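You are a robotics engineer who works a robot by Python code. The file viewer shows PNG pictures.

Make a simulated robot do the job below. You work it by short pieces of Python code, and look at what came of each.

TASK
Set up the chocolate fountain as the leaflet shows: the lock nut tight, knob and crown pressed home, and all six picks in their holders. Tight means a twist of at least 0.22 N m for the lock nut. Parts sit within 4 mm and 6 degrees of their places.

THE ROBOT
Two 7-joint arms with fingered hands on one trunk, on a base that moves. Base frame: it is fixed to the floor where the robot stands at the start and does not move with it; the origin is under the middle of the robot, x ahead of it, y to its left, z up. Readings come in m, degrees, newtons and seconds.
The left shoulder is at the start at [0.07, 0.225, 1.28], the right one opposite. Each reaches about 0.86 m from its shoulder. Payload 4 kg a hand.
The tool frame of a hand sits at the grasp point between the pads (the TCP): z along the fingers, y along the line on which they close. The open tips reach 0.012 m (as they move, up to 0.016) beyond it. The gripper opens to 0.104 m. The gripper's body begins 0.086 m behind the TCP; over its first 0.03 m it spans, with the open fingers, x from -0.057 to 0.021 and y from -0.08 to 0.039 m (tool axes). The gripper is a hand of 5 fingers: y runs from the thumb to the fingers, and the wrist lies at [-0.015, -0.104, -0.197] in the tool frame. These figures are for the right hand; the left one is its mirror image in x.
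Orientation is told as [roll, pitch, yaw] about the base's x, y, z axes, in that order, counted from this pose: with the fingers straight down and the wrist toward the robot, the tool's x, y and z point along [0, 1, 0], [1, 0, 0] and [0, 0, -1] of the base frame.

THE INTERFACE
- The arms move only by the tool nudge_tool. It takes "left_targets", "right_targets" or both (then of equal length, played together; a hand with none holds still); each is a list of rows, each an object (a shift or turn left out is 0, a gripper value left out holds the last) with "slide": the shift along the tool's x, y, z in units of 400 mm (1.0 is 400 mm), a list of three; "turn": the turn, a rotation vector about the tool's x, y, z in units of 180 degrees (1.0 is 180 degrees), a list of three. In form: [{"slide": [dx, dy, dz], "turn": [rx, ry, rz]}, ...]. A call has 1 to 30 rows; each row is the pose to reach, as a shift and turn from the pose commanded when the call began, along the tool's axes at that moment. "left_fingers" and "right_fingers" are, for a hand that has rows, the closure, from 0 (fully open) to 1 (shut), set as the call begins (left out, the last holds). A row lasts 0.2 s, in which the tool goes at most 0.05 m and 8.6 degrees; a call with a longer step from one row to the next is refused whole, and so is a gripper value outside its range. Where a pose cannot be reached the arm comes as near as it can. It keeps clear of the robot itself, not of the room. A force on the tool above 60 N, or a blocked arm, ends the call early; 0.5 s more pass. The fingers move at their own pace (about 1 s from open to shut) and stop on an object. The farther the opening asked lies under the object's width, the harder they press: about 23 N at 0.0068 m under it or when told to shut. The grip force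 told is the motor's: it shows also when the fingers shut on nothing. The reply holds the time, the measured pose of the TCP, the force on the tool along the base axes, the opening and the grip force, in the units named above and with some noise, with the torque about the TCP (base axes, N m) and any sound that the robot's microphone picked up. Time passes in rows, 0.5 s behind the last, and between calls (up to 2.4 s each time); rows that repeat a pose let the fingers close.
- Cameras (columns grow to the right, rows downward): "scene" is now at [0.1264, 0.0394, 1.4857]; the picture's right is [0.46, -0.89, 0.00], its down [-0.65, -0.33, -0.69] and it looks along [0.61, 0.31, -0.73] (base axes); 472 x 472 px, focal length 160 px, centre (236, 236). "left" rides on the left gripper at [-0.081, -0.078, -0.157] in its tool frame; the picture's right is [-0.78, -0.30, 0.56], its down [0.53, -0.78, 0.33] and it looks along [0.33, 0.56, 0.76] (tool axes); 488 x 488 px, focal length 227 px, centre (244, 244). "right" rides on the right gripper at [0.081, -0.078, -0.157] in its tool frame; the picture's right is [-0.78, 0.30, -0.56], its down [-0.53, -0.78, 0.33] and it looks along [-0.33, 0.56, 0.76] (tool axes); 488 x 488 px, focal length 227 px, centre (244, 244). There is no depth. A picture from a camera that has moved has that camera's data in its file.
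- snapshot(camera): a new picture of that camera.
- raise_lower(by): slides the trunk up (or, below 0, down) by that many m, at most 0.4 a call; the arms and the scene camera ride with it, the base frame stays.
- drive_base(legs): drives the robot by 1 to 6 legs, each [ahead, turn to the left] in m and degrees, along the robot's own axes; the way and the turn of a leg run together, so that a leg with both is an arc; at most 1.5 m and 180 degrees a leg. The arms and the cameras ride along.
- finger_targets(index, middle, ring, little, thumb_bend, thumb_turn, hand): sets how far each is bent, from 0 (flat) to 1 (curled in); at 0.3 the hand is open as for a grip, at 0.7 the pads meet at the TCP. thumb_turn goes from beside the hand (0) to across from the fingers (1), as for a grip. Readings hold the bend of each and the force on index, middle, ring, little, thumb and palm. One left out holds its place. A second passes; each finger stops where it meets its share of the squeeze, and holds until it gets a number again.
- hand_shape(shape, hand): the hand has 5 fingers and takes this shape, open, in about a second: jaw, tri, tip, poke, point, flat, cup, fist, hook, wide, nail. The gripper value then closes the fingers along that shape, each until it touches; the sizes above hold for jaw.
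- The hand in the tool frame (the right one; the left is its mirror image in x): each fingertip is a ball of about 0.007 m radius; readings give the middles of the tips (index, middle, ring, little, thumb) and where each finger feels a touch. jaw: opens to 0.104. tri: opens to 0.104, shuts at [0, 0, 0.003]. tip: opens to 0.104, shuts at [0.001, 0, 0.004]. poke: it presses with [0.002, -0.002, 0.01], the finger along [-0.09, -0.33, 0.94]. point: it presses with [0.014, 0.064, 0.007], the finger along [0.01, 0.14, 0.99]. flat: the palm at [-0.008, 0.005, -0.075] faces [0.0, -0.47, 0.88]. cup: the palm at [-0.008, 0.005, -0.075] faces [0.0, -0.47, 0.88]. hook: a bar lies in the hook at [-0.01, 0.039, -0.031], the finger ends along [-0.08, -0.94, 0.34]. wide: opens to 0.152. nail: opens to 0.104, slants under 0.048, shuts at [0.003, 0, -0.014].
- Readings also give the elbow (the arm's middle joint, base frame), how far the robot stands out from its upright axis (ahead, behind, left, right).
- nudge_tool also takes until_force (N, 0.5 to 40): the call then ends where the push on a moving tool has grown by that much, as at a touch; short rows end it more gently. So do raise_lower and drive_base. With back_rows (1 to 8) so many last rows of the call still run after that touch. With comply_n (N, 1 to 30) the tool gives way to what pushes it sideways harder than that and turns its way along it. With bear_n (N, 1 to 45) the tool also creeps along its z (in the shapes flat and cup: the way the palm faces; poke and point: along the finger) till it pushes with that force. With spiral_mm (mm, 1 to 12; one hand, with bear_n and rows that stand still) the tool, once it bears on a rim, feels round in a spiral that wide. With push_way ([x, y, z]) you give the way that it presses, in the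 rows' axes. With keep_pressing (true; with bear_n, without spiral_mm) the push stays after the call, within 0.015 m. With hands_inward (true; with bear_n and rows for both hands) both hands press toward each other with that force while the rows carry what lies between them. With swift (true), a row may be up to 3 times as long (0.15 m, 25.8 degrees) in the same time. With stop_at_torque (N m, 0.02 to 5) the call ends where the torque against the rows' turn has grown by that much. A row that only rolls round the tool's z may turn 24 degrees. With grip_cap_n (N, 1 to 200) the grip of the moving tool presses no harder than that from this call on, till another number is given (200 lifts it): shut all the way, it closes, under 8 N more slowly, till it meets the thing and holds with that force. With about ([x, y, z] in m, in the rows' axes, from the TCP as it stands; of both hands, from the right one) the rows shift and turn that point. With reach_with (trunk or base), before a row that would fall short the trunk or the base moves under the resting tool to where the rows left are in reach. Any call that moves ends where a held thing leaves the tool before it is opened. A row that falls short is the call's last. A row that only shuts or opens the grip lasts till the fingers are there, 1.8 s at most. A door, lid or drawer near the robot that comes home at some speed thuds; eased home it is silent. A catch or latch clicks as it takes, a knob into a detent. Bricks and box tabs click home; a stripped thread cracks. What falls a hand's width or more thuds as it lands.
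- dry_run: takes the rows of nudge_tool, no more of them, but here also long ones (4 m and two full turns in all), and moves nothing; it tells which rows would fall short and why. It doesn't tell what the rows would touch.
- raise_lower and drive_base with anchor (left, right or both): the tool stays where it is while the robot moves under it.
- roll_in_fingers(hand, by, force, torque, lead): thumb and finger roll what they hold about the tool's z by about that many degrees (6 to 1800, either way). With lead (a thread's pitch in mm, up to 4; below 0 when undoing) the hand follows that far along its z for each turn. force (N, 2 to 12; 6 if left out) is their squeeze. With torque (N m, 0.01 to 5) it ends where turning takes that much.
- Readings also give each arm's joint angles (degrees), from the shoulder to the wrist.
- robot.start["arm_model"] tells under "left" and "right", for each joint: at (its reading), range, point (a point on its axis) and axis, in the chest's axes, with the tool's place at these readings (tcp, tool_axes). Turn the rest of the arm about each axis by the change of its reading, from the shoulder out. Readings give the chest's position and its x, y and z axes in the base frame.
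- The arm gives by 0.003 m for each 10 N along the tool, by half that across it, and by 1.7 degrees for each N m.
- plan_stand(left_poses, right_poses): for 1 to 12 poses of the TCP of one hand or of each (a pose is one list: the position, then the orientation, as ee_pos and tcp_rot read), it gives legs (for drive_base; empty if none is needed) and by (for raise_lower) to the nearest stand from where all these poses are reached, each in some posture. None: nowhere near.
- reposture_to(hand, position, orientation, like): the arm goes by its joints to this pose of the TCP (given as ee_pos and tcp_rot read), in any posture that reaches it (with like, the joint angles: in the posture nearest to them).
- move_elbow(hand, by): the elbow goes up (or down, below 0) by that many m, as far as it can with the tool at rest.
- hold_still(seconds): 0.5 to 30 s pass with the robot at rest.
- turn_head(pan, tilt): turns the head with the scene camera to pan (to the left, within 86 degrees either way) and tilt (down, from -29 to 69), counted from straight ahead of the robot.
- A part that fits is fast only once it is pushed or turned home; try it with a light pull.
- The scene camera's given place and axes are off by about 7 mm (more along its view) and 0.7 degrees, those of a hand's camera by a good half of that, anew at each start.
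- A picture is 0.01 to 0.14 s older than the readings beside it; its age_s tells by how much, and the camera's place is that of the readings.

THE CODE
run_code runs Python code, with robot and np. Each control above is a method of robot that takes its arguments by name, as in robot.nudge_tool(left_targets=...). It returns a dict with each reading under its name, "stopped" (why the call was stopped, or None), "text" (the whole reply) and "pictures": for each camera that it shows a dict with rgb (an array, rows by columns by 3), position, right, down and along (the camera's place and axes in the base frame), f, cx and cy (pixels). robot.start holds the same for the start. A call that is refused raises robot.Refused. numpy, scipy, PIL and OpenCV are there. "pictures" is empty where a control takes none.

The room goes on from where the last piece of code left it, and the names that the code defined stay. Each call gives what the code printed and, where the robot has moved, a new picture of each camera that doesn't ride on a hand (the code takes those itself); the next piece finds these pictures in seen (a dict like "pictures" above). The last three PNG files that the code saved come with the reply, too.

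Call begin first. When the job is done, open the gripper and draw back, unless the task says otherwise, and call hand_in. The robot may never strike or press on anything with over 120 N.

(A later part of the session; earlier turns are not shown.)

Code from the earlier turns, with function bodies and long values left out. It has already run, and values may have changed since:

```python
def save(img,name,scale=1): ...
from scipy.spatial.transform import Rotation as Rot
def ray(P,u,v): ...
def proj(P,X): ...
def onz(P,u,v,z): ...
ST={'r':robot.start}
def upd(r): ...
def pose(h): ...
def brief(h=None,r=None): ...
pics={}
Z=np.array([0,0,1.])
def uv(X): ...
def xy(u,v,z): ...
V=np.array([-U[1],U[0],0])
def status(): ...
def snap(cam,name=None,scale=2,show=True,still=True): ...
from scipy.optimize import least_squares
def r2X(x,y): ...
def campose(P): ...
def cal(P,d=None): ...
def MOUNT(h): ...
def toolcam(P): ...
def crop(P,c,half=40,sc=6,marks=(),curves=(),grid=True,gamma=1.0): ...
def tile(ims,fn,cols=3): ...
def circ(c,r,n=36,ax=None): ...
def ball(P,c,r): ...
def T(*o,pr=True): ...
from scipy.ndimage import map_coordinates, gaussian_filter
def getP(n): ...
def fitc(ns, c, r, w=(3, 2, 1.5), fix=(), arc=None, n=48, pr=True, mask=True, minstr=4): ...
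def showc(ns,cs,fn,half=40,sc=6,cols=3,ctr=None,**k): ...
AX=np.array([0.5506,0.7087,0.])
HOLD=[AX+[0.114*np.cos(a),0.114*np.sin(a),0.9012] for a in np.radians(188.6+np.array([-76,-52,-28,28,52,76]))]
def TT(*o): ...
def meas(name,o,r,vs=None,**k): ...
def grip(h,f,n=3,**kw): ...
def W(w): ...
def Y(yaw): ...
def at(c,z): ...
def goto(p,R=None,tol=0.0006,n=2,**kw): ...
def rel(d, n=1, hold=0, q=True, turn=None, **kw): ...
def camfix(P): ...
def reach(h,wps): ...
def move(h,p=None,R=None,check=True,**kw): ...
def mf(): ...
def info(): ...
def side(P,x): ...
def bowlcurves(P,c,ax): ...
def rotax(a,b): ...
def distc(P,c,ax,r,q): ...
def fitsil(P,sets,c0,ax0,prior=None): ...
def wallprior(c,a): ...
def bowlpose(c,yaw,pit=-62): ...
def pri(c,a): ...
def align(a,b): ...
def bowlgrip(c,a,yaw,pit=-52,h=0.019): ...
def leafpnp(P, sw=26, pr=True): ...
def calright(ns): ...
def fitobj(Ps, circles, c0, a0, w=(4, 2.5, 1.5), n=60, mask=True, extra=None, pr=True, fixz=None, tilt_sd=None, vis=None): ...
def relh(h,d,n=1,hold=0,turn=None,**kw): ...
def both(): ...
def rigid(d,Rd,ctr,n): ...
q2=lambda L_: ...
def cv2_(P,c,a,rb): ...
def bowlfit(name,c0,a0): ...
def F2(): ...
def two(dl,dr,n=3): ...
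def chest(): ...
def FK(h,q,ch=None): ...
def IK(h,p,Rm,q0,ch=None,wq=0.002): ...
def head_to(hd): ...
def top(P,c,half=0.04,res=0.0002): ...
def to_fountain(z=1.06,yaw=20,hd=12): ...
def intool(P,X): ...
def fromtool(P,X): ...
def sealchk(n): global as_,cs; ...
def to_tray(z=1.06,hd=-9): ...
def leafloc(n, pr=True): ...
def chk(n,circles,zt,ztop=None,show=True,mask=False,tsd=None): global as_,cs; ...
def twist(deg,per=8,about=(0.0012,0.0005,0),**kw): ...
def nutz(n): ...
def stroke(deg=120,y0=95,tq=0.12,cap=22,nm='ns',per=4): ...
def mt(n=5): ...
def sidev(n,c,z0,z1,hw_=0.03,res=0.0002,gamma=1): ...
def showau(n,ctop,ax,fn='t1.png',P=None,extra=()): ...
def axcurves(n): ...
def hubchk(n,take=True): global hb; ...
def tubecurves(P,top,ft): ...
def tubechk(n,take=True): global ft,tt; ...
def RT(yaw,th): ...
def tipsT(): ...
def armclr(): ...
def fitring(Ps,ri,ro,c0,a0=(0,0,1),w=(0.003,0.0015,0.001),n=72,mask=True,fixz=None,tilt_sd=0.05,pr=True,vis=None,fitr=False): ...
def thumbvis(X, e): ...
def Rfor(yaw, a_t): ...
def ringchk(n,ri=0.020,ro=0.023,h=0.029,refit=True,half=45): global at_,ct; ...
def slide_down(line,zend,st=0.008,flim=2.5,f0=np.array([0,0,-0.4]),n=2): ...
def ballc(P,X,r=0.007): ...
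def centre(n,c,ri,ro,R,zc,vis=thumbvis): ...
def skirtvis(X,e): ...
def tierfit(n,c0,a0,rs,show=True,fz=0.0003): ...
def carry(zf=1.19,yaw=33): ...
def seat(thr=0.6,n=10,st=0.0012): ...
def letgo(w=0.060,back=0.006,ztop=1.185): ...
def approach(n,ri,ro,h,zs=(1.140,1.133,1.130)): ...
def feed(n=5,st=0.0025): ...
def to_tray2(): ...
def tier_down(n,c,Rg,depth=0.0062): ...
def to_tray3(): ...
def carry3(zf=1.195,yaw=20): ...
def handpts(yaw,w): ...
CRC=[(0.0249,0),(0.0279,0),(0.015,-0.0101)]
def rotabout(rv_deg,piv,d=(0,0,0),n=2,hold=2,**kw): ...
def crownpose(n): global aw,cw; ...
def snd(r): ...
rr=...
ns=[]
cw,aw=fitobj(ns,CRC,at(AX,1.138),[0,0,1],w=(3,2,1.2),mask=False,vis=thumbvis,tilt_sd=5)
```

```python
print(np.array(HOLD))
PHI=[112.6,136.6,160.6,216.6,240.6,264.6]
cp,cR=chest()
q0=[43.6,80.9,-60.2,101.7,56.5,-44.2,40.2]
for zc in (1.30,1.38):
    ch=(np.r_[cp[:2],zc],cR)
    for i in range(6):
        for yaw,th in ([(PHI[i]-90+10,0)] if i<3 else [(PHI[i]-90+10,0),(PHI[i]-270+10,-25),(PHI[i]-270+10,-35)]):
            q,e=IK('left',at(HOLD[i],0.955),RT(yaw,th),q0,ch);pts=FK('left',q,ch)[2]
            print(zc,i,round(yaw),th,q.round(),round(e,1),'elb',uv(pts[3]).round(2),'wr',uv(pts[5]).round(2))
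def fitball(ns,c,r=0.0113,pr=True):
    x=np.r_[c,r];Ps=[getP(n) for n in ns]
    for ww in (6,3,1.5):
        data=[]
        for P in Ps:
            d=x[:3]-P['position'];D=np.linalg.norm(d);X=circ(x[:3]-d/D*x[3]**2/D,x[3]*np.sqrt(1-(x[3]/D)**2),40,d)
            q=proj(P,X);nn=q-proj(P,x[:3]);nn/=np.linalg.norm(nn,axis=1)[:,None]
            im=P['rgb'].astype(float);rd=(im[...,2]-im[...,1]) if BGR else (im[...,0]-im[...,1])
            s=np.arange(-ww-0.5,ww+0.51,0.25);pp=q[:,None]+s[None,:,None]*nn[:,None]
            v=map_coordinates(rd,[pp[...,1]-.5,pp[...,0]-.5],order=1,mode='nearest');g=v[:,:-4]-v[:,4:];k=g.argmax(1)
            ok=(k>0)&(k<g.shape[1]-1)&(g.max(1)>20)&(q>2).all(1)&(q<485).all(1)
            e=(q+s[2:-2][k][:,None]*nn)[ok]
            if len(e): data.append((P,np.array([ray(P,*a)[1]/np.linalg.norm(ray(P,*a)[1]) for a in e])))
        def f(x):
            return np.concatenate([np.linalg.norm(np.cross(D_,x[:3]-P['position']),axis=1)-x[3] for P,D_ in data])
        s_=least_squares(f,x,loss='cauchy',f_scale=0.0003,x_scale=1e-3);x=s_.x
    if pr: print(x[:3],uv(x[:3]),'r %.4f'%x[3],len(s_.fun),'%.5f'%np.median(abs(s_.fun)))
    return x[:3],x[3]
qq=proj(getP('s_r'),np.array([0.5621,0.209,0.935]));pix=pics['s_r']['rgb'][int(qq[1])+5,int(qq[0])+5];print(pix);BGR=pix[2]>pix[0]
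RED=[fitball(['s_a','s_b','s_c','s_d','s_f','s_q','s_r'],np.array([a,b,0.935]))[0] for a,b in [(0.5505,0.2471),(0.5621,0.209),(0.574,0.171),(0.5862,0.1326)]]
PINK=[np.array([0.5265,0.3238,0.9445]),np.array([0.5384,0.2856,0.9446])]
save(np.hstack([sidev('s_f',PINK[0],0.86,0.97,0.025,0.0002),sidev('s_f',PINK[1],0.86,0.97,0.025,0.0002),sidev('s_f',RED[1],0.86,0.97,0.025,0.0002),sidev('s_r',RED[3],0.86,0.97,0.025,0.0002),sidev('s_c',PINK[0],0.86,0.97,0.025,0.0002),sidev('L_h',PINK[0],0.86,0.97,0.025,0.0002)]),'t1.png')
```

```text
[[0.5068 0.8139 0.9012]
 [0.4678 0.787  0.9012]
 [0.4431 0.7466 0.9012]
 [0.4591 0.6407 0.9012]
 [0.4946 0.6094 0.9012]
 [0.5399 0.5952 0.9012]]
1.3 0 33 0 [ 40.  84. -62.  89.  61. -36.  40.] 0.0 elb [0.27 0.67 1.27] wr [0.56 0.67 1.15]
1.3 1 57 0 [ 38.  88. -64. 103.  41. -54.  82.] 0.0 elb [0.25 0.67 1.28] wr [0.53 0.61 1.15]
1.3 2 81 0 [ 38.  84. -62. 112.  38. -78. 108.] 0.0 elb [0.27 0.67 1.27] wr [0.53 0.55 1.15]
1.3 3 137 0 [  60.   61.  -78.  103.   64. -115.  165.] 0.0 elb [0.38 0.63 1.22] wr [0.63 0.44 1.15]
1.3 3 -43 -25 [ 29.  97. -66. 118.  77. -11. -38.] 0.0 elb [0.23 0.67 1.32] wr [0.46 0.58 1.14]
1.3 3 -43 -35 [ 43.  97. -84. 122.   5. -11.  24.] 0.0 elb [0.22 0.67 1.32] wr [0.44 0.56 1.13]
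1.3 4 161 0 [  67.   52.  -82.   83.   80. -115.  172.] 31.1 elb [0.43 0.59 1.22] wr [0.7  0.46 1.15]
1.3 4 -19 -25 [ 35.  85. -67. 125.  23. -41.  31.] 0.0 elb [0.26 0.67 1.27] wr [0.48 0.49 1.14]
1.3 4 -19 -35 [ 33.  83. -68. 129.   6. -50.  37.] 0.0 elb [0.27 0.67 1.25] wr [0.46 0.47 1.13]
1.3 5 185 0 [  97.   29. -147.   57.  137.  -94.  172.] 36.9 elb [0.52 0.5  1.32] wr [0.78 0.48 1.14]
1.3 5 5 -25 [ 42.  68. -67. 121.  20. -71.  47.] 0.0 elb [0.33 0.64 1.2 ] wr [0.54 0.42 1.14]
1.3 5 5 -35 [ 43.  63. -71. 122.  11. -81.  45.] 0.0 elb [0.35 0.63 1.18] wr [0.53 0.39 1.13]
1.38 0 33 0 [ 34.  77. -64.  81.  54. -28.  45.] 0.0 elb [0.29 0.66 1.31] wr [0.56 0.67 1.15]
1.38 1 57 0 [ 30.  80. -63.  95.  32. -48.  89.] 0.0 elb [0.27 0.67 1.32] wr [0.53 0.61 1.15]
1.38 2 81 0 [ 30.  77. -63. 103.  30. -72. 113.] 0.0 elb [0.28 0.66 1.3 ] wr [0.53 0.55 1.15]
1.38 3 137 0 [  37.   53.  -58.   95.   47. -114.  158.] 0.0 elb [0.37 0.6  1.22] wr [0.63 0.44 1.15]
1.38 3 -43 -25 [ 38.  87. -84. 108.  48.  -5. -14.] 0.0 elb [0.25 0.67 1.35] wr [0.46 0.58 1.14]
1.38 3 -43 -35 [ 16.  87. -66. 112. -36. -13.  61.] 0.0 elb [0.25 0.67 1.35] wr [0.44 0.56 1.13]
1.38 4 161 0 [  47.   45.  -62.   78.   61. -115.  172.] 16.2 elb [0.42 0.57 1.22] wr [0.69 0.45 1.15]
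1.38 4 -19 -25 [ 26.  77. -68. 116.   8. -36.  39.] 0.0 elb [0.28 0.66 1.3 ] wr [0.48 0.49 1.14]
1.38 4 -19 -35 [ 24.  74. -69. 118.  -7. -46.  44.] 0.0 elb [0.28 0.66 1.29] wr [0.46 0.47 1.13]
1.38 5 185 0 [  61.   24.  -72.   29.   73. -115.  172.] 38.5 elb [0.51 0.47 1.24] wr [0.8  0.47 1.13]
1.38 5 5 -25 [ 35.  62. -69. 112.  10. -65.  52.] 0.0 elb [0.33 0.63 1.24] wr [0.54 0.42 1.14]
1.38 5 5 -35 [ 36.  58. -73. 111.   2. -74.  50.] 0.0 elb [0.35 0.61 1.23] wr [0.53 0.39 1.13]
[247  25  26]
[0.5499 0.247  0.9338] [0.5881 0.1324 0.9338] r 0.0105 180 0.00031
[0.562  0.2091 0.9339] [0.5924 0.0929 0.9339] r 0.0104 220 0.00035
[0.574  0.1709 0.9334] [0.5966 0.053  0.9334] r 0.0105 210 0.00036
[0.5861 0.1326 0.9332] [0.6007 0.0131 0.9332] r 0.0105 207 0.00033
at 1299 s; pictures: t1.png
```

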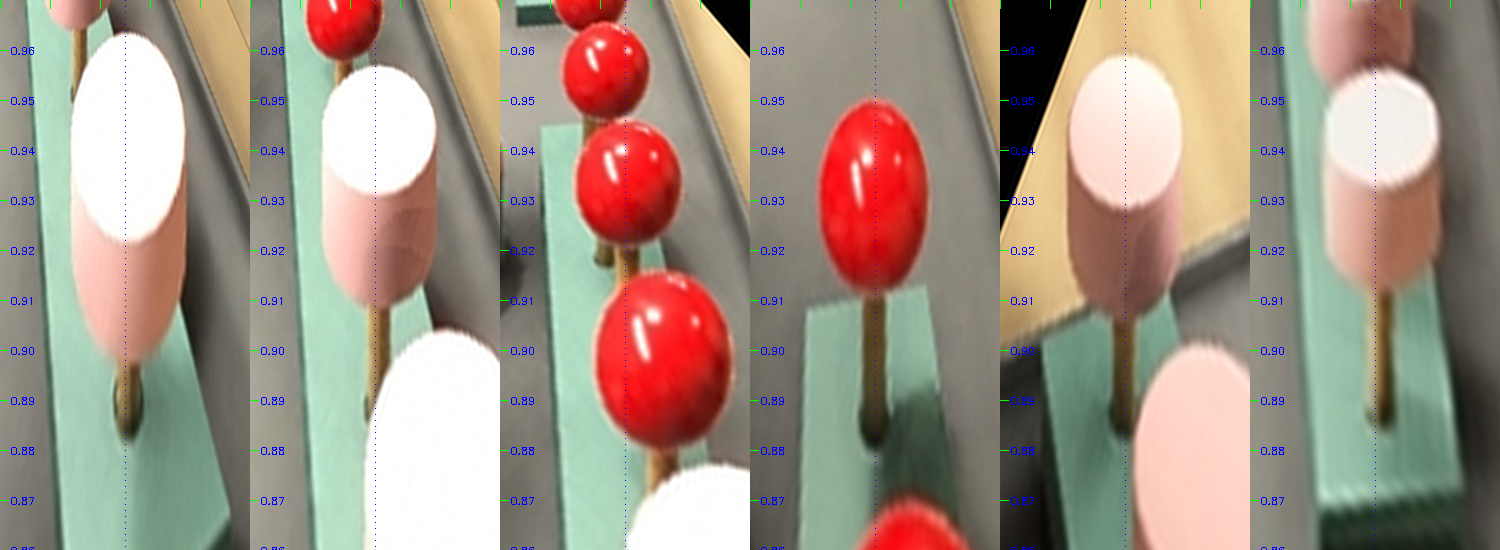

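```python
def hsph(w):
    h=w/2
    return np.array([(0,h+0.007,0.0035,0.0075),(-0.001,h+0.014,-0.001,0.008),(-0.002,h+0.02,-0.006,0.009),(-0.004,h+0.026,-0.015,0.009),(-0.006,h+0.031,-0.026,0.01),(-0.009,0.04,-0.047,0.011),(-0.012,0.033,-0.068,0.013),
     (0,-h-0.007,0.0035,0.0075),(0,-h-0.01,-0.008,0.009),(0,-h-0.014,-0.02,0.011),(0,-0.034,-0.038,0.013),(0,-0.038,-0.055,0.016),(0,-0.045,-0.10,0.02),
     (0.009,0.008,-0.03,0.01),(0.009,0.03,-0.035,0.01),(0.026,0.008,-0.04,0.01),(0.028,0.03,-0.04,0.01),(0.04,0.005,-0.048,0.01),(0.046,0.022,-0.052,0.01),
     (0,0,-0.09,0.022),(0.037,0,-0.085,0.022),(0,-0.03,-0.125,0.024),(0.037,-0.03,-0.125,0.024),(0.015,-0.07,-0.16,0.04),(0.015,-0.104,-0.197,0.045),(-0.081,-0.078,-0.157,0.03),(-0.04,-0.09,-0.175,0.02)])
_pf=np.array([(0.125,0.86),(0.125,0.88),(0.064,0.881),(0.064,0.936),(0.095,0.967),(0.095,0.970),(0.064,0.975),(0.064,0.988),(0.048,1.0),(0.024,1.007),(0.024,1.03),(0.052,1.036),(0.04,1.048),(0.024,1.055),(0.024,1.08),(0.04,1.084),(0.024,1.103),(0.024,1.13),(0.028,1.14),(0,1.14)])
PF=np.concatenate([np.linspace(a,b,25) for a,b in zip(_pf[:-1],_pf[1:])])
def clr(p,Rm,w=0.03,L=None):
    S=hsph(w);X=p+S[:,:3]@Rm.T;rr=S[:,3]
    if L is not None:
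        X=np.vstack([X,[p+Rm@np.array([0,0,0.0035])-Z*k for k in (0,L/2,L)]]);rr=np.r_[rr,0.0113,0.002,0.002]
    r=np.linalg.norm(X[:,:2]-AX[:2],axis=1);D=np.hypot(r[:,None]-PF[:,0],X[:,2][:,None]-PF[:,1]).min(1)
    ins=r<np.interp(X[:,2],PF[:,1]+np.arange(len(PF))*1e-9,PF[:,0],right=0);D=np.where(ins,-D,D)-rr
    return round(D.min(),4),int(D.argmin()),round((0.77-X@V-rr).min(),3)
def nclr(p,Rm,c,w=0.031):
    S=hsph(w);X=p+S[:,:3]@Rm.T;D=np.linalg.norm(X-c,axis=1)-S[:,3]-0.0113;return round(D.min(),4)
for i in range(6):
    for psi in (0,-10,10):
      for th in ((0,10) if i<3 else (-25,-35)):
        yaw=PHI[i]-(90 if i<3 else 270)+psi;Rm=RT(yaw,th)
        nb={0:1,1:2,4:3,5:4}.get(i)
        print(i,psi,th,[clr(at(HOLD[i],z)-Rm@[0,0,0.0035],Rm,0.031) for z in (0.95,0.975)],nclr(at(HOLD[i],0.952)-Rm@[0,0,0.0035],Rm,at(HOLD[nb],0.952)) if nb else '')
```

```text
0 0 0 [(np.float64(0.012), 9, np.float64(0.014)), (np.float64(0.0143), 0, np.float64(0.014))] 0.0055
0 0 10 [(np.float64(0.0154), 8, np.float64(-0.002)), (np.float64(0.0143), 7, np.float64(-0.002))] 0.0062
0 -10 0 [(np.float64(0.0064), 3, np.float64(0.013)), (np.float64(0.0105), 0, np.float64(0.013))] 0.0078
0 -10 10 [(np.float64(0.0096), 3, np.float64(-0.019)), (np.float64(0.0105), 0, np.float64(-0.019))] 0.009
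0 10 0 [(np.float64(0.007), 25, np.float64(0.013)), (np.float64(0.0083), 25, np.float64(0.013))] 0.0045
0 10 10 [(np.float64(0.011), 9, np.float64(0.003)), (np.float64(0.0105), 7, np.float64(0.003))] 0.0046
1 0 0 [(np.float64(0.012), 9, np.float64(0.032)), (np.float64(0.0143), 7, np.float64(0.032))] 0.0055
1 0 10 [(np.float64(0.0154), 8, np.float64(0.024)), (np.float64(0.0143), 7, np.float64(0.024))] 0.0062
1 -10 0 [(np.float64(0.0064), 3, np.float64(0.031)), (np.float64(0.0105), 0, np.float64(0.031))] 0.0078
1 -10 10 [(np.float64(0.0096), 3, np.float64(0.023)), (np.float64(0.0105), 0, np.float64(0.023))] 0.009
1 10 0 [(np.float64(0.007), 25, np.float64(0.034)), (np.float64(0.0083), 25, np.float64(0.034))] 0.0045
1 10 10 [(np.float64(0.011), 9, np.float64(0.028)), (np.float64(0.0105), 7, np.float64(0.028))] 0.0046
2 0 0 [(np.float64(0.012), 9, np.float64(0.074)), (np.float64(0.0143), 0, np.float64(0.074))] 
2 0 10 [(np.float64(0.0154), 8, np.float64(0.07)), (np.float64(0.0143), 7, np.float64(0.07))] 
2 -10 0 [(np.float64(0.0064), 3, np.float64(0.07)), (np.float64(0.0105), 0, np.float64(0.07))] 
2 -10 10 [(np.float64(0.0096), 3, np.float64(0.064)), (np.float64(0.0105), 0, np.float64(0.064))] 
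2 10 0 [(np.float64(0.007), 25, np.float64(0.075)), (np.float64(0.0083), 25, np.float64(0.075))] 
2 10 10 [(np.float64(0.011), 9, np.float64(0.074)), (np.float64(0.0105), 7, np.float64(0.074))] 
3 0 -25 [(np.float64(0.0184), 8, np.float64(0.125)), (np.float64(0.0143), 0, np.float64(0.125))] 
3 0 -35 [(np.float64(0.0197), 0, np.float64(0.138)), (np.float64(0.0143), 0, np.float64(0.138))] 
3 -10 -25 [(np.float64(0.0142), 8, np.float64(0.107)), (np.float64(0.0105), 7, np.float64(0.107))] 
3 -10 -35 [(np.float64(0.0162), 8, np.float64(0.115)), (np.float64(0.0105), 7, np.float64(0.115))] 
3 10 -25 [(np.float64(0.0164), 1, np.float64(0.144)), (np.float64(0.0105), 0, np.float64(0.144))] 
3 10 -35 [(np.float64(0.0168), 0, np.float64(0.163)), (np.float64(0.0105), 0, np.float64(0.163))] 
4 0 -25 [(np.float64(0.0184), 8, np.float64(0.212)), (np.float64(0.0143), 0, np.float64(0.212))] 0.007
4 0 -35 [(np.float64(0.0197), 7, np.float64(0.236)), (np.float64(0.0143), 7, np.float64(0.236))] 0.007
4 -10 -25 [(np.float64(0.0142), 8, np.float64(0.191)), (np.float64(0.0105), 7, np.float64(0.191))] 0.0048
4 -10 -35 [(np.float64(0.0162), 8, np.float64(0.211)), (np.float64(0.0105), 7, np.float64(0.211))] 0.0049
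4 10 -25 [(np.float64(0.0164), 1, np.float64(0.234)), (np.float64(0.0105), 0, np.float64(0.234))] 0.009
4 10 -35 [(np.float64(0.0168), 0, np.float64(0.252)), (np.float64(0.0105), 0, np.float64(0.252))] 0.009
5 0 -25 [(np.float64(0.0184), 8, np.float64(0.272)), (np.float64(0.0143), 0, np.float64(0.272))] 0.007
5 0 -35 [(np.float64(0.0197), 0, np.float64(0.28)), (np.float64(0.0143), 0, np.float64(0.28))] 0.007
5 -10 -25 [(np.float64(0.0142), 8, np.float64(0.266)), (np.float64(0.0105), 7, np.float64(0.266))] 0.0048
5 -10 -35 [(np.float64(0.0162), 8, np.float64(0.277)), (np.float64(0.0105), 7, np.float64(0.277))] 0.0049
5 10 -25 [(np.float64(0.0164), 1, np.float64(0.269)), (np.float64(0.0105), 0, np.float64(0.269))] 0.009
5 10 -35 [(np.float64(0.0168), 0, np.float64(0.281)), (np.float64(0.0105), 0, np.float64(0.281))] 0.009
at 1299 s; pictures: none, as the robot has not moved
```

```python
move('left',xy(0.72,0.30,1.19),Y(15),q=True,step=0.03)
upd(robot.raise_lower(by=1.37-chest()[0][2]))
upd(robot.hand_shape(shape='tip',hand='left'));grip('left',W(0.034),3,grip_cap_n=4)
CT=np.array([0,0,0.0035])
move('left',xy(0.66,0.17,1.04),Y(22),q=True,step=0.03)
Rg=Y(22)
goto(RED[0]+[0,0,0.035]-Rg@CT,Rg);status()
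snap('left','p_a');print(pics['p_a']['tips'])
def ballfit1(P,c,r=0.0105,zfix=None,sd=0.0003,vis=None):
    x=np.array(c,float);P=getP(P)
    for ww in (5,2.5,1.5):
        d=x-P['position'];D=np.linalg.norm(d);X=circ(x-d/D*r**2/D,r*np.sqrt(1-(r/D)**2),60,d)
        q=proj(P,X);nn=q-proj(P,x);nn/=np.linalg.norm(nn,axis=1)[:,None]
        im=P['rgb'].astype(float);rd=(im[...,0]-im[...,1])/(im[...,0]+im[...,1]+40)*255
        s=np.arange(-ww-0.5,ww+0.51,0.25);pp=q[:,None]+s[None,:,None]*nn[:,None]
        v=map_coordinates(rd,[pp[...,1]-.5,pp[...,0]-.5],order=1,mode='nearest');g=v[:,:-4]-v[:,4:];k=g.argmax(1)
        ok=(k>0)&(k<g.shape[1]-1)&(g.max(1)>20);e=(q+s[2:-2][k][:,None]*nn)
        if vis: ok&=vis(X,e)
        D_=np.array([ray(P,*a)[1]/np.linalg.norm(ray(P,*a)[1]) for a in e[ok]])
        def f(y):
            o=(np.linalg.norm(np.cross(D_,y[:3]-P['position']),axis=1)-y[3])/0.0003
            return np.r_[np.sign(o)*np.sqrt(np.log1p(o*o)),(y[2]-zfix)/sd,(y[3]-0.0105)/0.0005]
        y=least_squares(f,np.r_[x,r],x_scale=1e-3).x;x=y[:3];r=y[3]
    return x,r
c,r_=ballfit1('p_a',RED[0],zfix=0.9336);print(c,r_,Rg@(intool('p_a',c)-CT))
```

```text
base uv [0.1724 0.1161] head 12.4 chest z 1.3683 stop None
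  left uv [0.5885 0.1334 0.9732] rot [0.5, -0.2, 22.0] elbow [0.4987 0.4368 1.1926] q [57.4, 19.1, -96.6, 113.7, 19.2, -98.2, 104.7]
  right uv [ 0.4511 -0.3337  1.2993] rot [-0.4, -0.3, -0.2] elbow [ 0.0362 -0.3508  1.4596] q [69.0, 136.6, -51.3, 137.1, 103.9, -59.6, 22.7]
[[ 0.0004  0.0239  0.0038]
 [ 0.0095 -0.0037 -0.0473]
 [ 0.0251 -0.0067 -0.0547]
 [ 0.0365 -0.0084 -0.0616]
 [ 0.0005 -0.0247  0.0031]]
[0.5497 0.2478 0.9336] 0.010118715450905778 [-0.0007 -0.0002 -0.0358]
at 1310 s; pictures: scene, p_a.png
```

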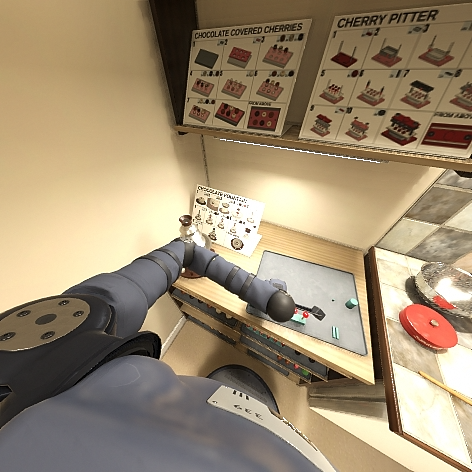

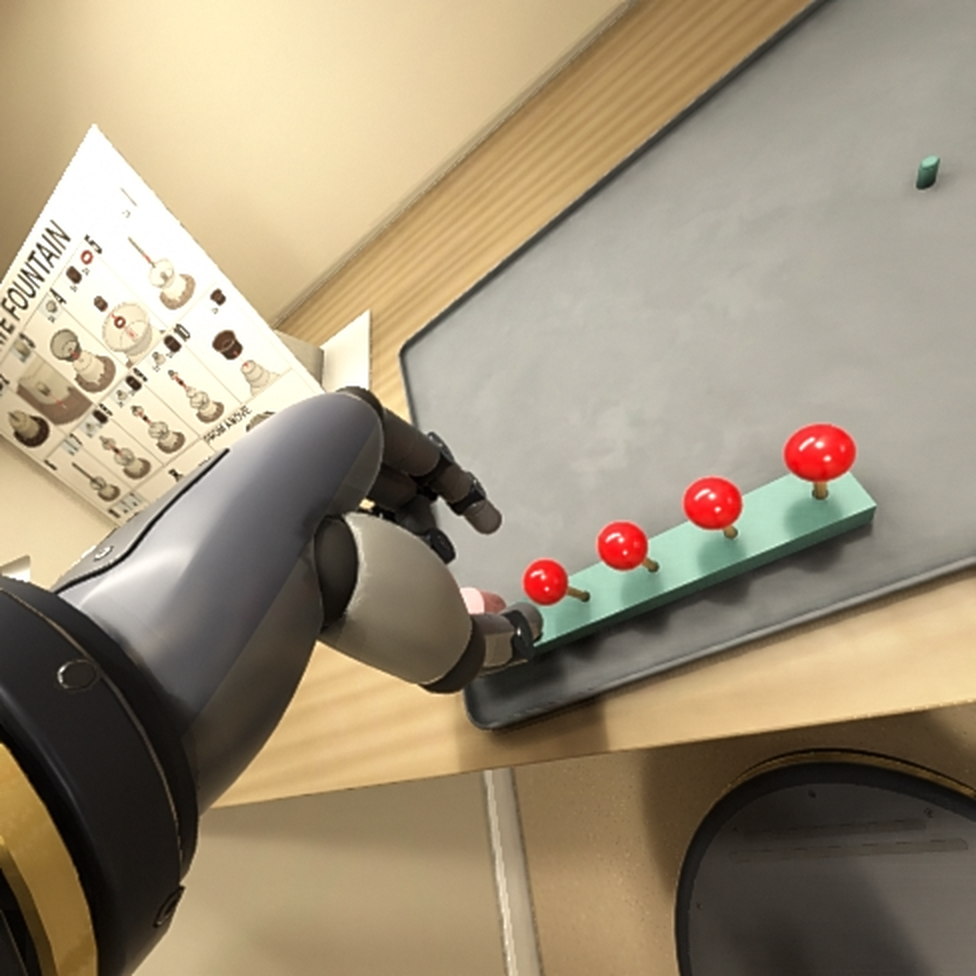

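```python
def headfit(n,c,kind):
    snap('left',n,show=False)
    if kind=='red': c,_=ballfit1(n,c,zfix=0.9336);mid=c
    else:
        c,_=fitobj([n],[(0.0113,0)],c,[0,0,1],w=(4,2.5,1.5),mask=False,fixz=(0.9445,0.0002),tilt_sd=0.3,pr=False);mid=c-Z*0.009
    d=pose('left')[1]@(intool(n,mid)-CT);print('miss',(d*1000).round(1));return c,d
def pick_down(c,kind,n='p_b'):
    c,d=headfit(n,c,kind)
    rel([d[0],d[1],d[2]+0.012],5,1)
    c,d=headfit(n,c,kind)
    rel([d[0]*0.8,d[1]*0.8,d[2]+0.003],3,1)
    c,d=headfit(n,c,kind)
    for i in range(5):
        rel(d*0.7,1,1);c,d=headfit(n,c,kind)
        if np.abs(d).max()<0.0007: break
    return c
c=pick_down(RED[0],'red');brief('left')
Pt=toolcam(pics['p_b'])
save(crop(Pt,(260,290),45,9,curves=[ballc(Pt,pics['p_b']['tips'][i]) for i in (0,4)]+[ballc(getP('p_b'),c,0.0105)]),'t1.png')
```

```text
miss [ -0.6   0.2 -35.8]
miss [  1.1   0.7 -14.2]
miss [-0.2 -0.5 -2.6]
miss [-0.3 -0.6 -1.1]
miss [ 0.3 -0.2 -0.3]
left t 1315.7 p [0.5489, 0.2469, 0.9372] rot [0.5, -0.2, 22.0] F [-0.5, 0.4, -0.4] T [0.0, 0.0, 0.0] w 0.0341 g 0.0 ff [0.0, 0.0, 0.0, 0.0, 0.1, 0.1] stop None
at 1316 s; pictures: scene, t1.png
```

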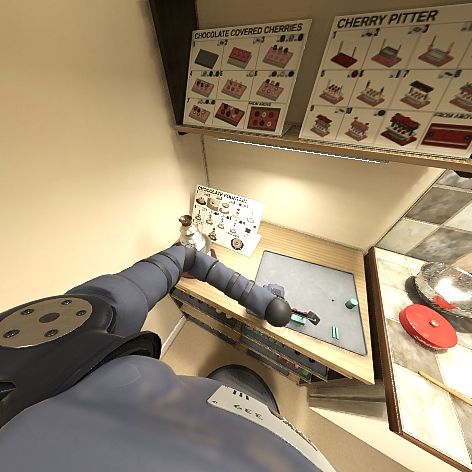

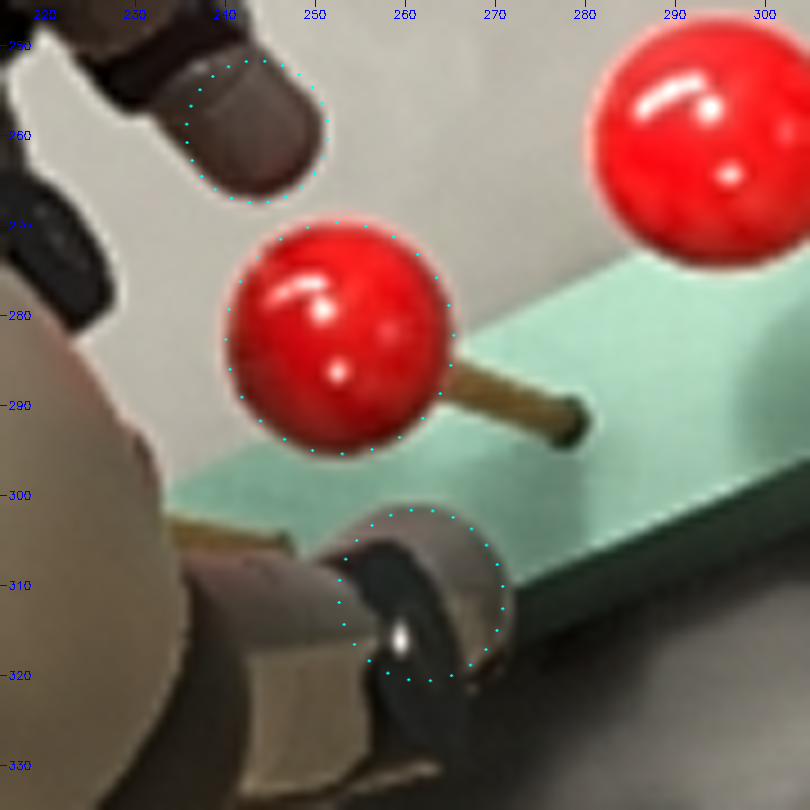

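```python
grip('left',W(0.012),8,grip_cap_n=4);brief('left');print(ST['r']['left_fingertips'])
snap('left','p_c',show=False)
rel([0,0,0.012],6,1,q=False);snap('left','p_d',show=False)
rel([0,0,0.024],8,1,q=False);rel([0,0,0.02],4,1);snap('left','p_e',show=False)
tile([crop(toolcam(pics[n]),(268,288),36,9,curves=[proj(toolcam(pics[n]),CT+np.outer(np.linspace(0.02,0.07,6),pics['p_c']['tR'].T@(-Z)))]) for n in ('p_c','p_d','p_e')],'t1.png',3)
```

```text
left t 1318.3 p [0.549, 0.2467, 0.9375] rot [0.5, -0.2, 22.0] F [0.6, 0.7, 0.5] T [0.0, -0.03, 0.02] w 0.016 g 4.3 ff [4.3, 0.0, 0.1, 0.1, 3.7, 0.1] stop None
[[-0.0011, 0.0148, 0.0032], [0.0091, -0.004, -0.0552], [0.0242, -0.0053, -0.0623], [0.037, -0.0056, -0.0672], [-0.0001, -0.0165, 0.0029]]
left t 1320.3 p [0.55, 0.2469, 0.9493] rot [0.5, -0.2, 22.0] F [-0.3, 0.2, 0.8] T [-0.01, -0.04, 0.0] w 0.0143 g 4.6 ff [3.7, 0.0, 0.0, 0.0, 3.7, 0.0] stop None
left t 1322.7 p [0.5495, 0.2473, 0.9727] rot [0.5, -0.2, 22.0] F [-0.3, 0.4, 0.0] T [-0.01, -0.01, -0.02] w 0.0154 g 4.0 ff [3.7, 0.1, 0.0, 0.0, 3.6, 0.0] stop None
at 1325 s; pictures: scene, t1.png
```

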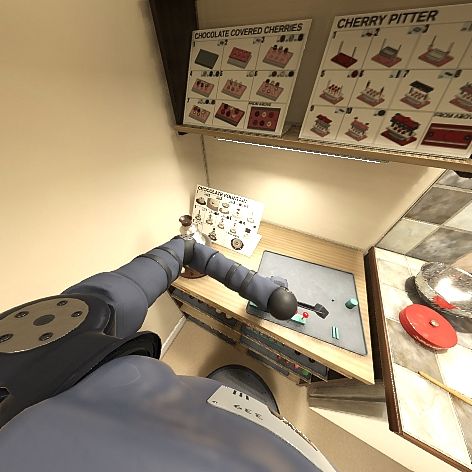

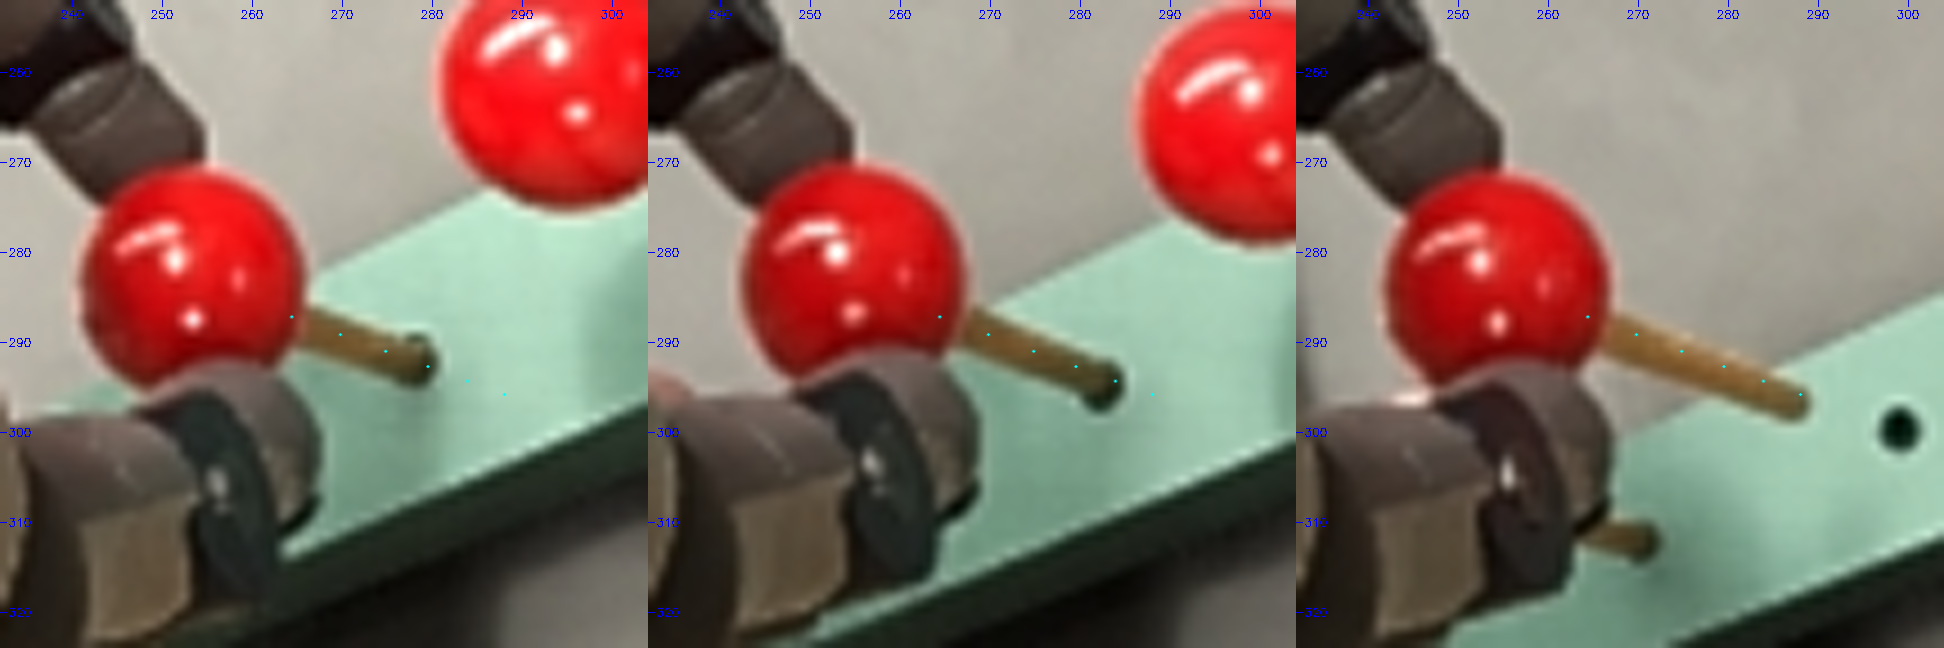

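```python
RS=0.0022;LS=0.066   # head centre to the centre of the stem's end
def stemfit(n,hc,tip0,rng=3.0,s0=0.030,pr=True):
    Pt=toolcam(pics[n]);im=Pt['rgb'].astype(float)
    def samp(q): return np.stack([map_coordinates(im[...,k],[q[...,1]-.5,q[...,0]-.5],order=1,mode='nearest') for k in range(3)],-1)
    def tip3(u,v):
        o,d=ray(Pt,u,v);d=d/np.linalg.norm(d);b=(hc-o)@d;h2=np.sum((hc-o)**2)-b*b
        return o+d*(b+np.sqrt(max(LS**2-h2,0)))
    def outline(t):
        S=hc+np.outer(np.linspace(s0,LS,14)/LS,t-hc);q=proj(Pt,S);ax=q[-1]-q[0];ax/=np.linalg.norm(ax);nn=np.array([-ax[1],ax[0]])
        rp=Pt['f']*RS/((S-Pt['position'])@Pt['along'])
        a=np.linspace(-1.3,1.3,9);cn=np.outer(np.cos(a),ax)+np.outer(np.sin(a),nn)
        return np.vstack([q+rp[:,None]*nn,q-rp[:,None]*nn,q[-1]+rp[-1]*cn]),np.vstack([np.tile(nn,(14,1)),np.tile(-nn,(14,1)),cn])
    def score(u,v):
        e,nn=outline(tip3(u,v));g=np.sqrt(np.linalg.norm(samp(e+0.6*nn)-samp(e-0.6*nn),axis=1));return g[:28].mean()+g[28:].mean()
    q=proj(Pt,tip0)
    for R_,st in ((rng,0.5),(0.5,0.1)):
        G=[(score(q[0]+a,q[1]+b),q[0]+a,q[1]+b) for a in np.arange(-R_,R_+1e-6,st) for b in np.arange(-R_,R_+1e-6,st)];q=np.array(max(G)[1:])
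    t=tip3(*q)
    if pr: print('tip px',q.round(1),'tip',t,'lean',(pics[n]['tR']@(t-hc)*1000).round(1)[:2])
    return t,outline(t)[0]
def headtool(n,kind,hc0,up):
    Pt=toolcam(pics[n])
    vis=lambda X,e:e[:,1]<290
    if kind=='red':
        # the head lies between the fingertips: depth from that
        o,d=ray(Pt,*proj(Pt,hc0));c,_=ballfit1(Pt,hc0,zfix=hc0[2],vis=vis);return c
    c,_=fitobj([Pt],[(0.0113,0)],hc0+up*0.0105,up,w=(3,2,1.5),mask=False,fixz=((hc0+up*0.0105)[2],0.0003),tilt_sd=0.5,pr=False,vis=vis);return c-up*0.0105
up_t=pics['p_c']['tR'].T@Z
hc=headtool('p_e','red',CT,up_t);print(hc)
tp_,ol=stemfit('p_e',hc,hc-up_t*LS)
save(crop(toolcam(pics['p_e']),(272,290),25,16,curves=[ol,ballc(toolcam(pics['p_e']),hc,0.0105)]),'t1.png')
# rack hole as a check of the tip's place
print(onz(getP('p_e'),299.1,299.7,0.887),fromtool('p_e',tp_))
def pathclr(wps,w=0.02):
    p0,R0=pose('left');out=[]
    for p,Rm in wps:
        rv=Rot.from_matrix(R0.T@Rm).as_rotvec()
        cs_=[clr(p0+(p-p0)*s,R0@Rot.from_rotvec(rv*s).as_matrix(),w,0.068) for s in np.linspace(0,1,12)]
        out.append((float(min(c[0] for c in cs_)),float(min(c[2] for c in cs_))));p0,R0=p,Rm
    return out
def pol(phi,r,z): return np.array([AX[0]+r*np.cos(np.radians(phi)),AX[1]+r*np.sin(np.radians(phi)),z])
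wp=[(xy(0.62,0.2,1.05),Y(35)),(xy(0.60,0.36,1.05),Y(60)),(pol(215,0.185,1.05),Y(75)),(pol(185,0.17,1.05),Y(75)),(pol(160.6,0.15,1.04),Y(67.6)),(pol(160.6,0.125,0.99),Y(67.6))]
print(pathclr(wp),reach('left',wp))
```

```text
[-0.0013 -0.0019  0.0035]
tip px [287.  296.9] tip [-0.0004 -0.002   0.0695] lean [-0.5  1.4]
[0.549  0.2482 0.887 ] [0.5469 0.2473 0.9225]
[(0.2673, 0.509), (0.1363, 0.353), (0.0872, 0.209), (0.0725, 0.116), (0.053, 0.054), (0.0229, 0.054)] (True, 'every row is in reach')
at 1325 s; pictures: scene, t1.png
```

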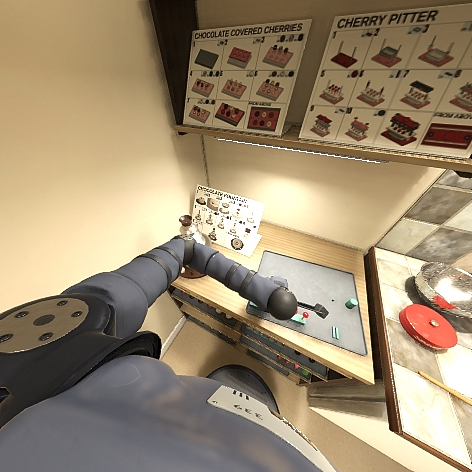

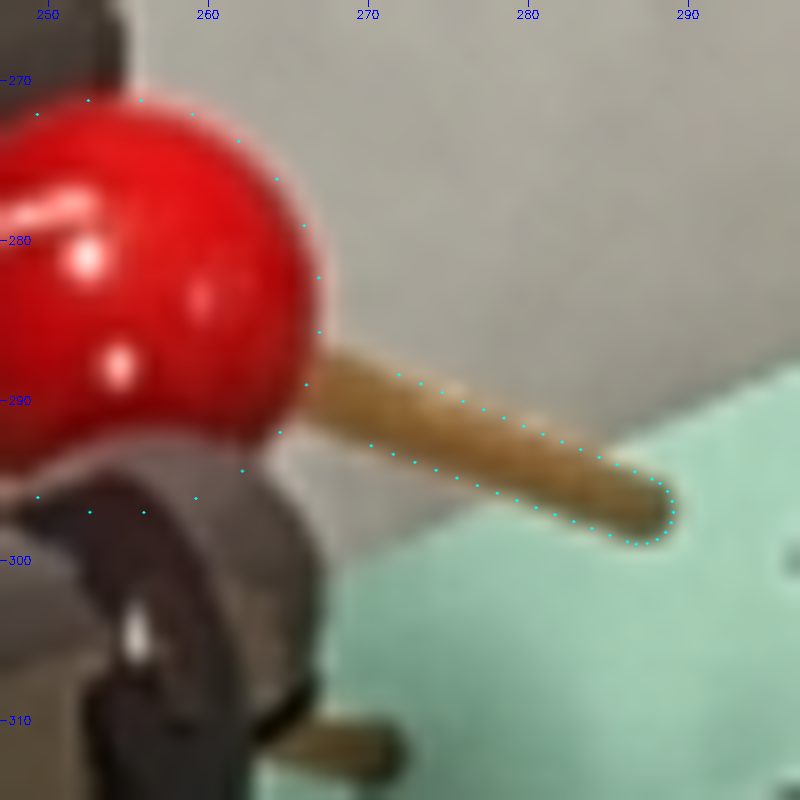

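```python
LS=0.0665
def follow(wps,step=0.02):
    for p,Rm in wps:
        r=move('left',p,Rm,q=True,step=step)
        if r['stopped']: raise RuntimeError(r['stopped'])
follow(wp);status()
snap('left','h_a');leafloc('h_a')
P=getP('h_a')
save(crop(P,proj(P,HOLD[2]),45,9,curves=[proj(P,circ(HOLD[i],0.007,24)) for i in (1,2)]+[proj(toolcam(pics['h_a']),tp_[None])],gamma=0.6),'t1.png')
```

```text
base uv [0.1724 0.1161] head 12.4 chest z 1.3689 stop None
  left uv [0.5758 0.6494 0.9897] rot [0.0, 0.1, 67.8] elbow [0.2582 0.6687 1.347 ] q [47.4, 87.1, -80.5, 110.5, 32.8, -62.1, 103.6]
  right uv [ 0.4531 -0.3332  1.2995] rot [-0.4, -0.2, -0.2] elbow [ 0.0374 -0.3471  1.4607] q [69.0, 136.6, -51.3, 137.1, 103.9, -59.6, 22.7]
at 1335 s; pictures: scene, h_a.png, t1.png
```

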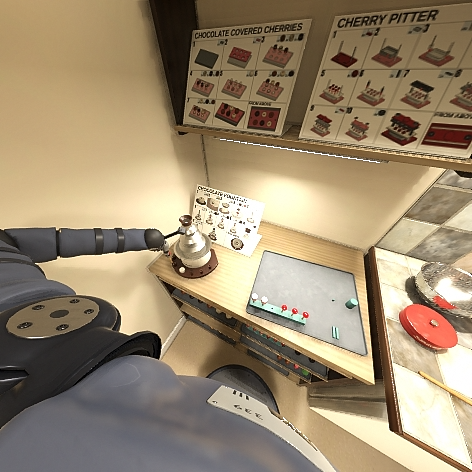

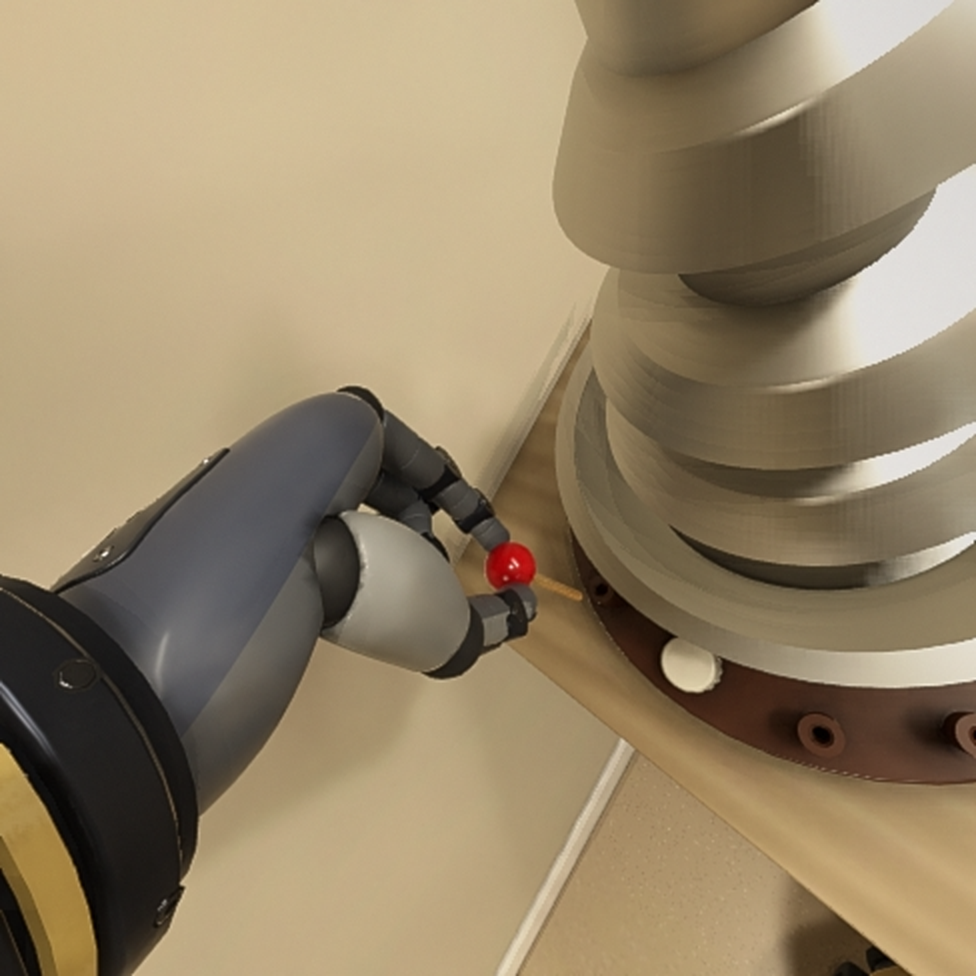

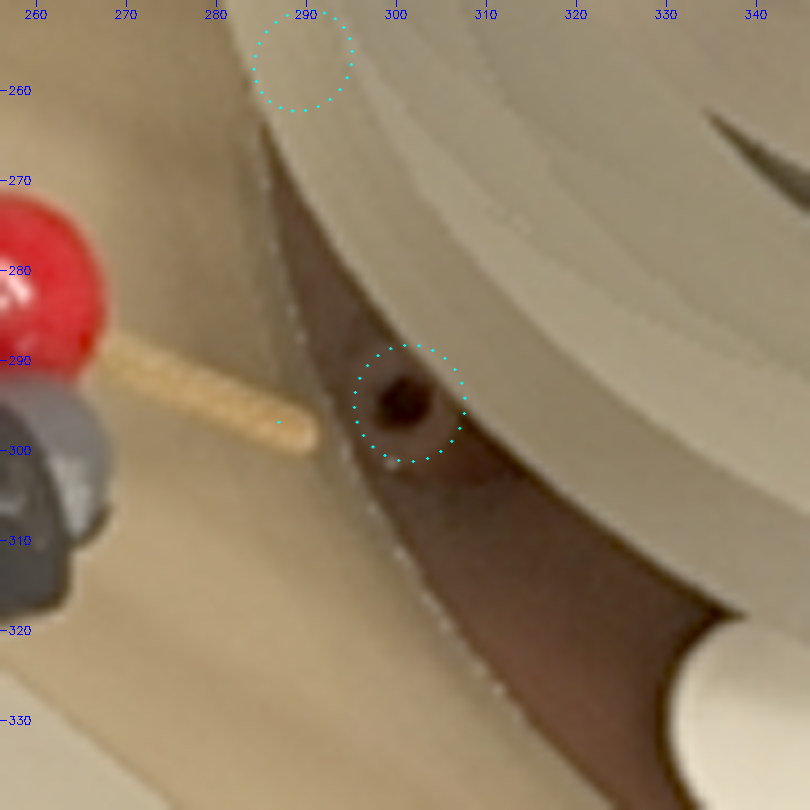

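```python
def segd(q,a,b):
    t=np.clip(((q-a)@(b-a))/((b-a)@(b-a)),0,1);return np.linalg.norm(q-a-t[:,None]*(b-a),axis=1)
def holefit(n,H0,hc,tp,rng=4):
    P=getP(n);Pt=toolcam(pics[n]);im=P['rgb'].astype(float).sum(-1)+10;lg=np.log(im)
    a,b=proj(Pt,hc),proj(Pt,tp);best=None;H=np.array(H0,float)
    for R_,st in ((rng*0.001,0.0005),(0.0005,0.0001)):
        G=[]
        for dx in np.arange(-R_,R_+1e-9,st):
            for dy in np.arange(-R_,R_+1e-9,st):
                c=H+[dx,dy,0];qi=proj(P,circ(c,0.0022,24));qo=proj(P,circ(c,0.0040,24))
                ok=(segd(qi,a,b)>2.9)&(segd(qo,a,b)>2.9)
                if ok.sum()<7: continue
                s=lambda q:map_coordinates(lg,[q[:,1]-.5,q[:,0]-.5],order=1)
                g=(s(qo)-s(qi))[ok];G.append((np.mean(g)-0.5*np.std(g),dx,dy,ok.sum()))
        g=max(G);H=H+[g[1],g[2],0]
    return H,g[0],g[3]
HZ=0.9012
def pickchk(n,i,kind,fith=True,rng=3):
    global hc,tp_,Hm
    snap('left',n,show=False);P=getP(n);Pt=toolcam(pics[n])
    up=(hc-tp_)/np.linalg.norm(hc-tp_)
    hc=headtool(n,kind,hc,up);tp_,ol=stemfit(n,hc,tp_,pr=False)
    sc=(0,0)
    if fith: Hm,*sc=holefit(n,Hm,hc,tp_,rng)
    X=fromtool(n,tp_);Xh=fromtool(n,hc)
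    print('tip-hole',((X-Hm)*1000).round(1),'hole-nom',((Hm-HOLD[i])*1000).round(1)[:2],'sc %.2f %d'%tuple(sc),'head-tip',((Xh-X)*1000).round(1)[:2],'hc',(hc*1000).round(1),'w',ST['r']['left_width'],'F',ST['r']['left_mean force'])
    q=proj(Pt,tp_)
    return X,Xh,crop(P,q-[4,0],25,12,curves=[ol[::3],proj(P,circ(Hm,0.003,12)),proj(P,circ(Hm,0.007,16))],gamma=0.6)
Hm=np.array(HOLD[2]).copy()
Rf=Y(61.6);goto(at(HOLD[2],HZ+0.016)-Rf@tp_,Rf)
X,Xh,im0=pickchk('h_b',2,'red')
rel(np.r_[(Hm-X)[:2]*0.8,HZ+0.009-X[2]],3,1)
X,Xh,im1=pickchk('h_b',2,'red')
tile([im0,im1],'t1.png',2);save(pics['h_b']['rgb'],'t2.png',2)
```

```text
tip-hole [-0.1 -2.  15.4] hole-nom [ 0.  -0.8] sc 1.06 19 head-tip [1.3 1.7] hc [-2.2 -2.1  3.5] w 0.016 F [0.12, -0.01, -0.16]
tip-hole [ 0.2  0.2 10.4] hole-nom [-0.6  0.5] sc 0.94 19 head-tip [1.2 1.7] hc [-2.1 -2.1  3.5] w 0.016 F [0.16, 0.16, -0.4]
at 1338 s; pictures: scene, t1.png, t2.png
```

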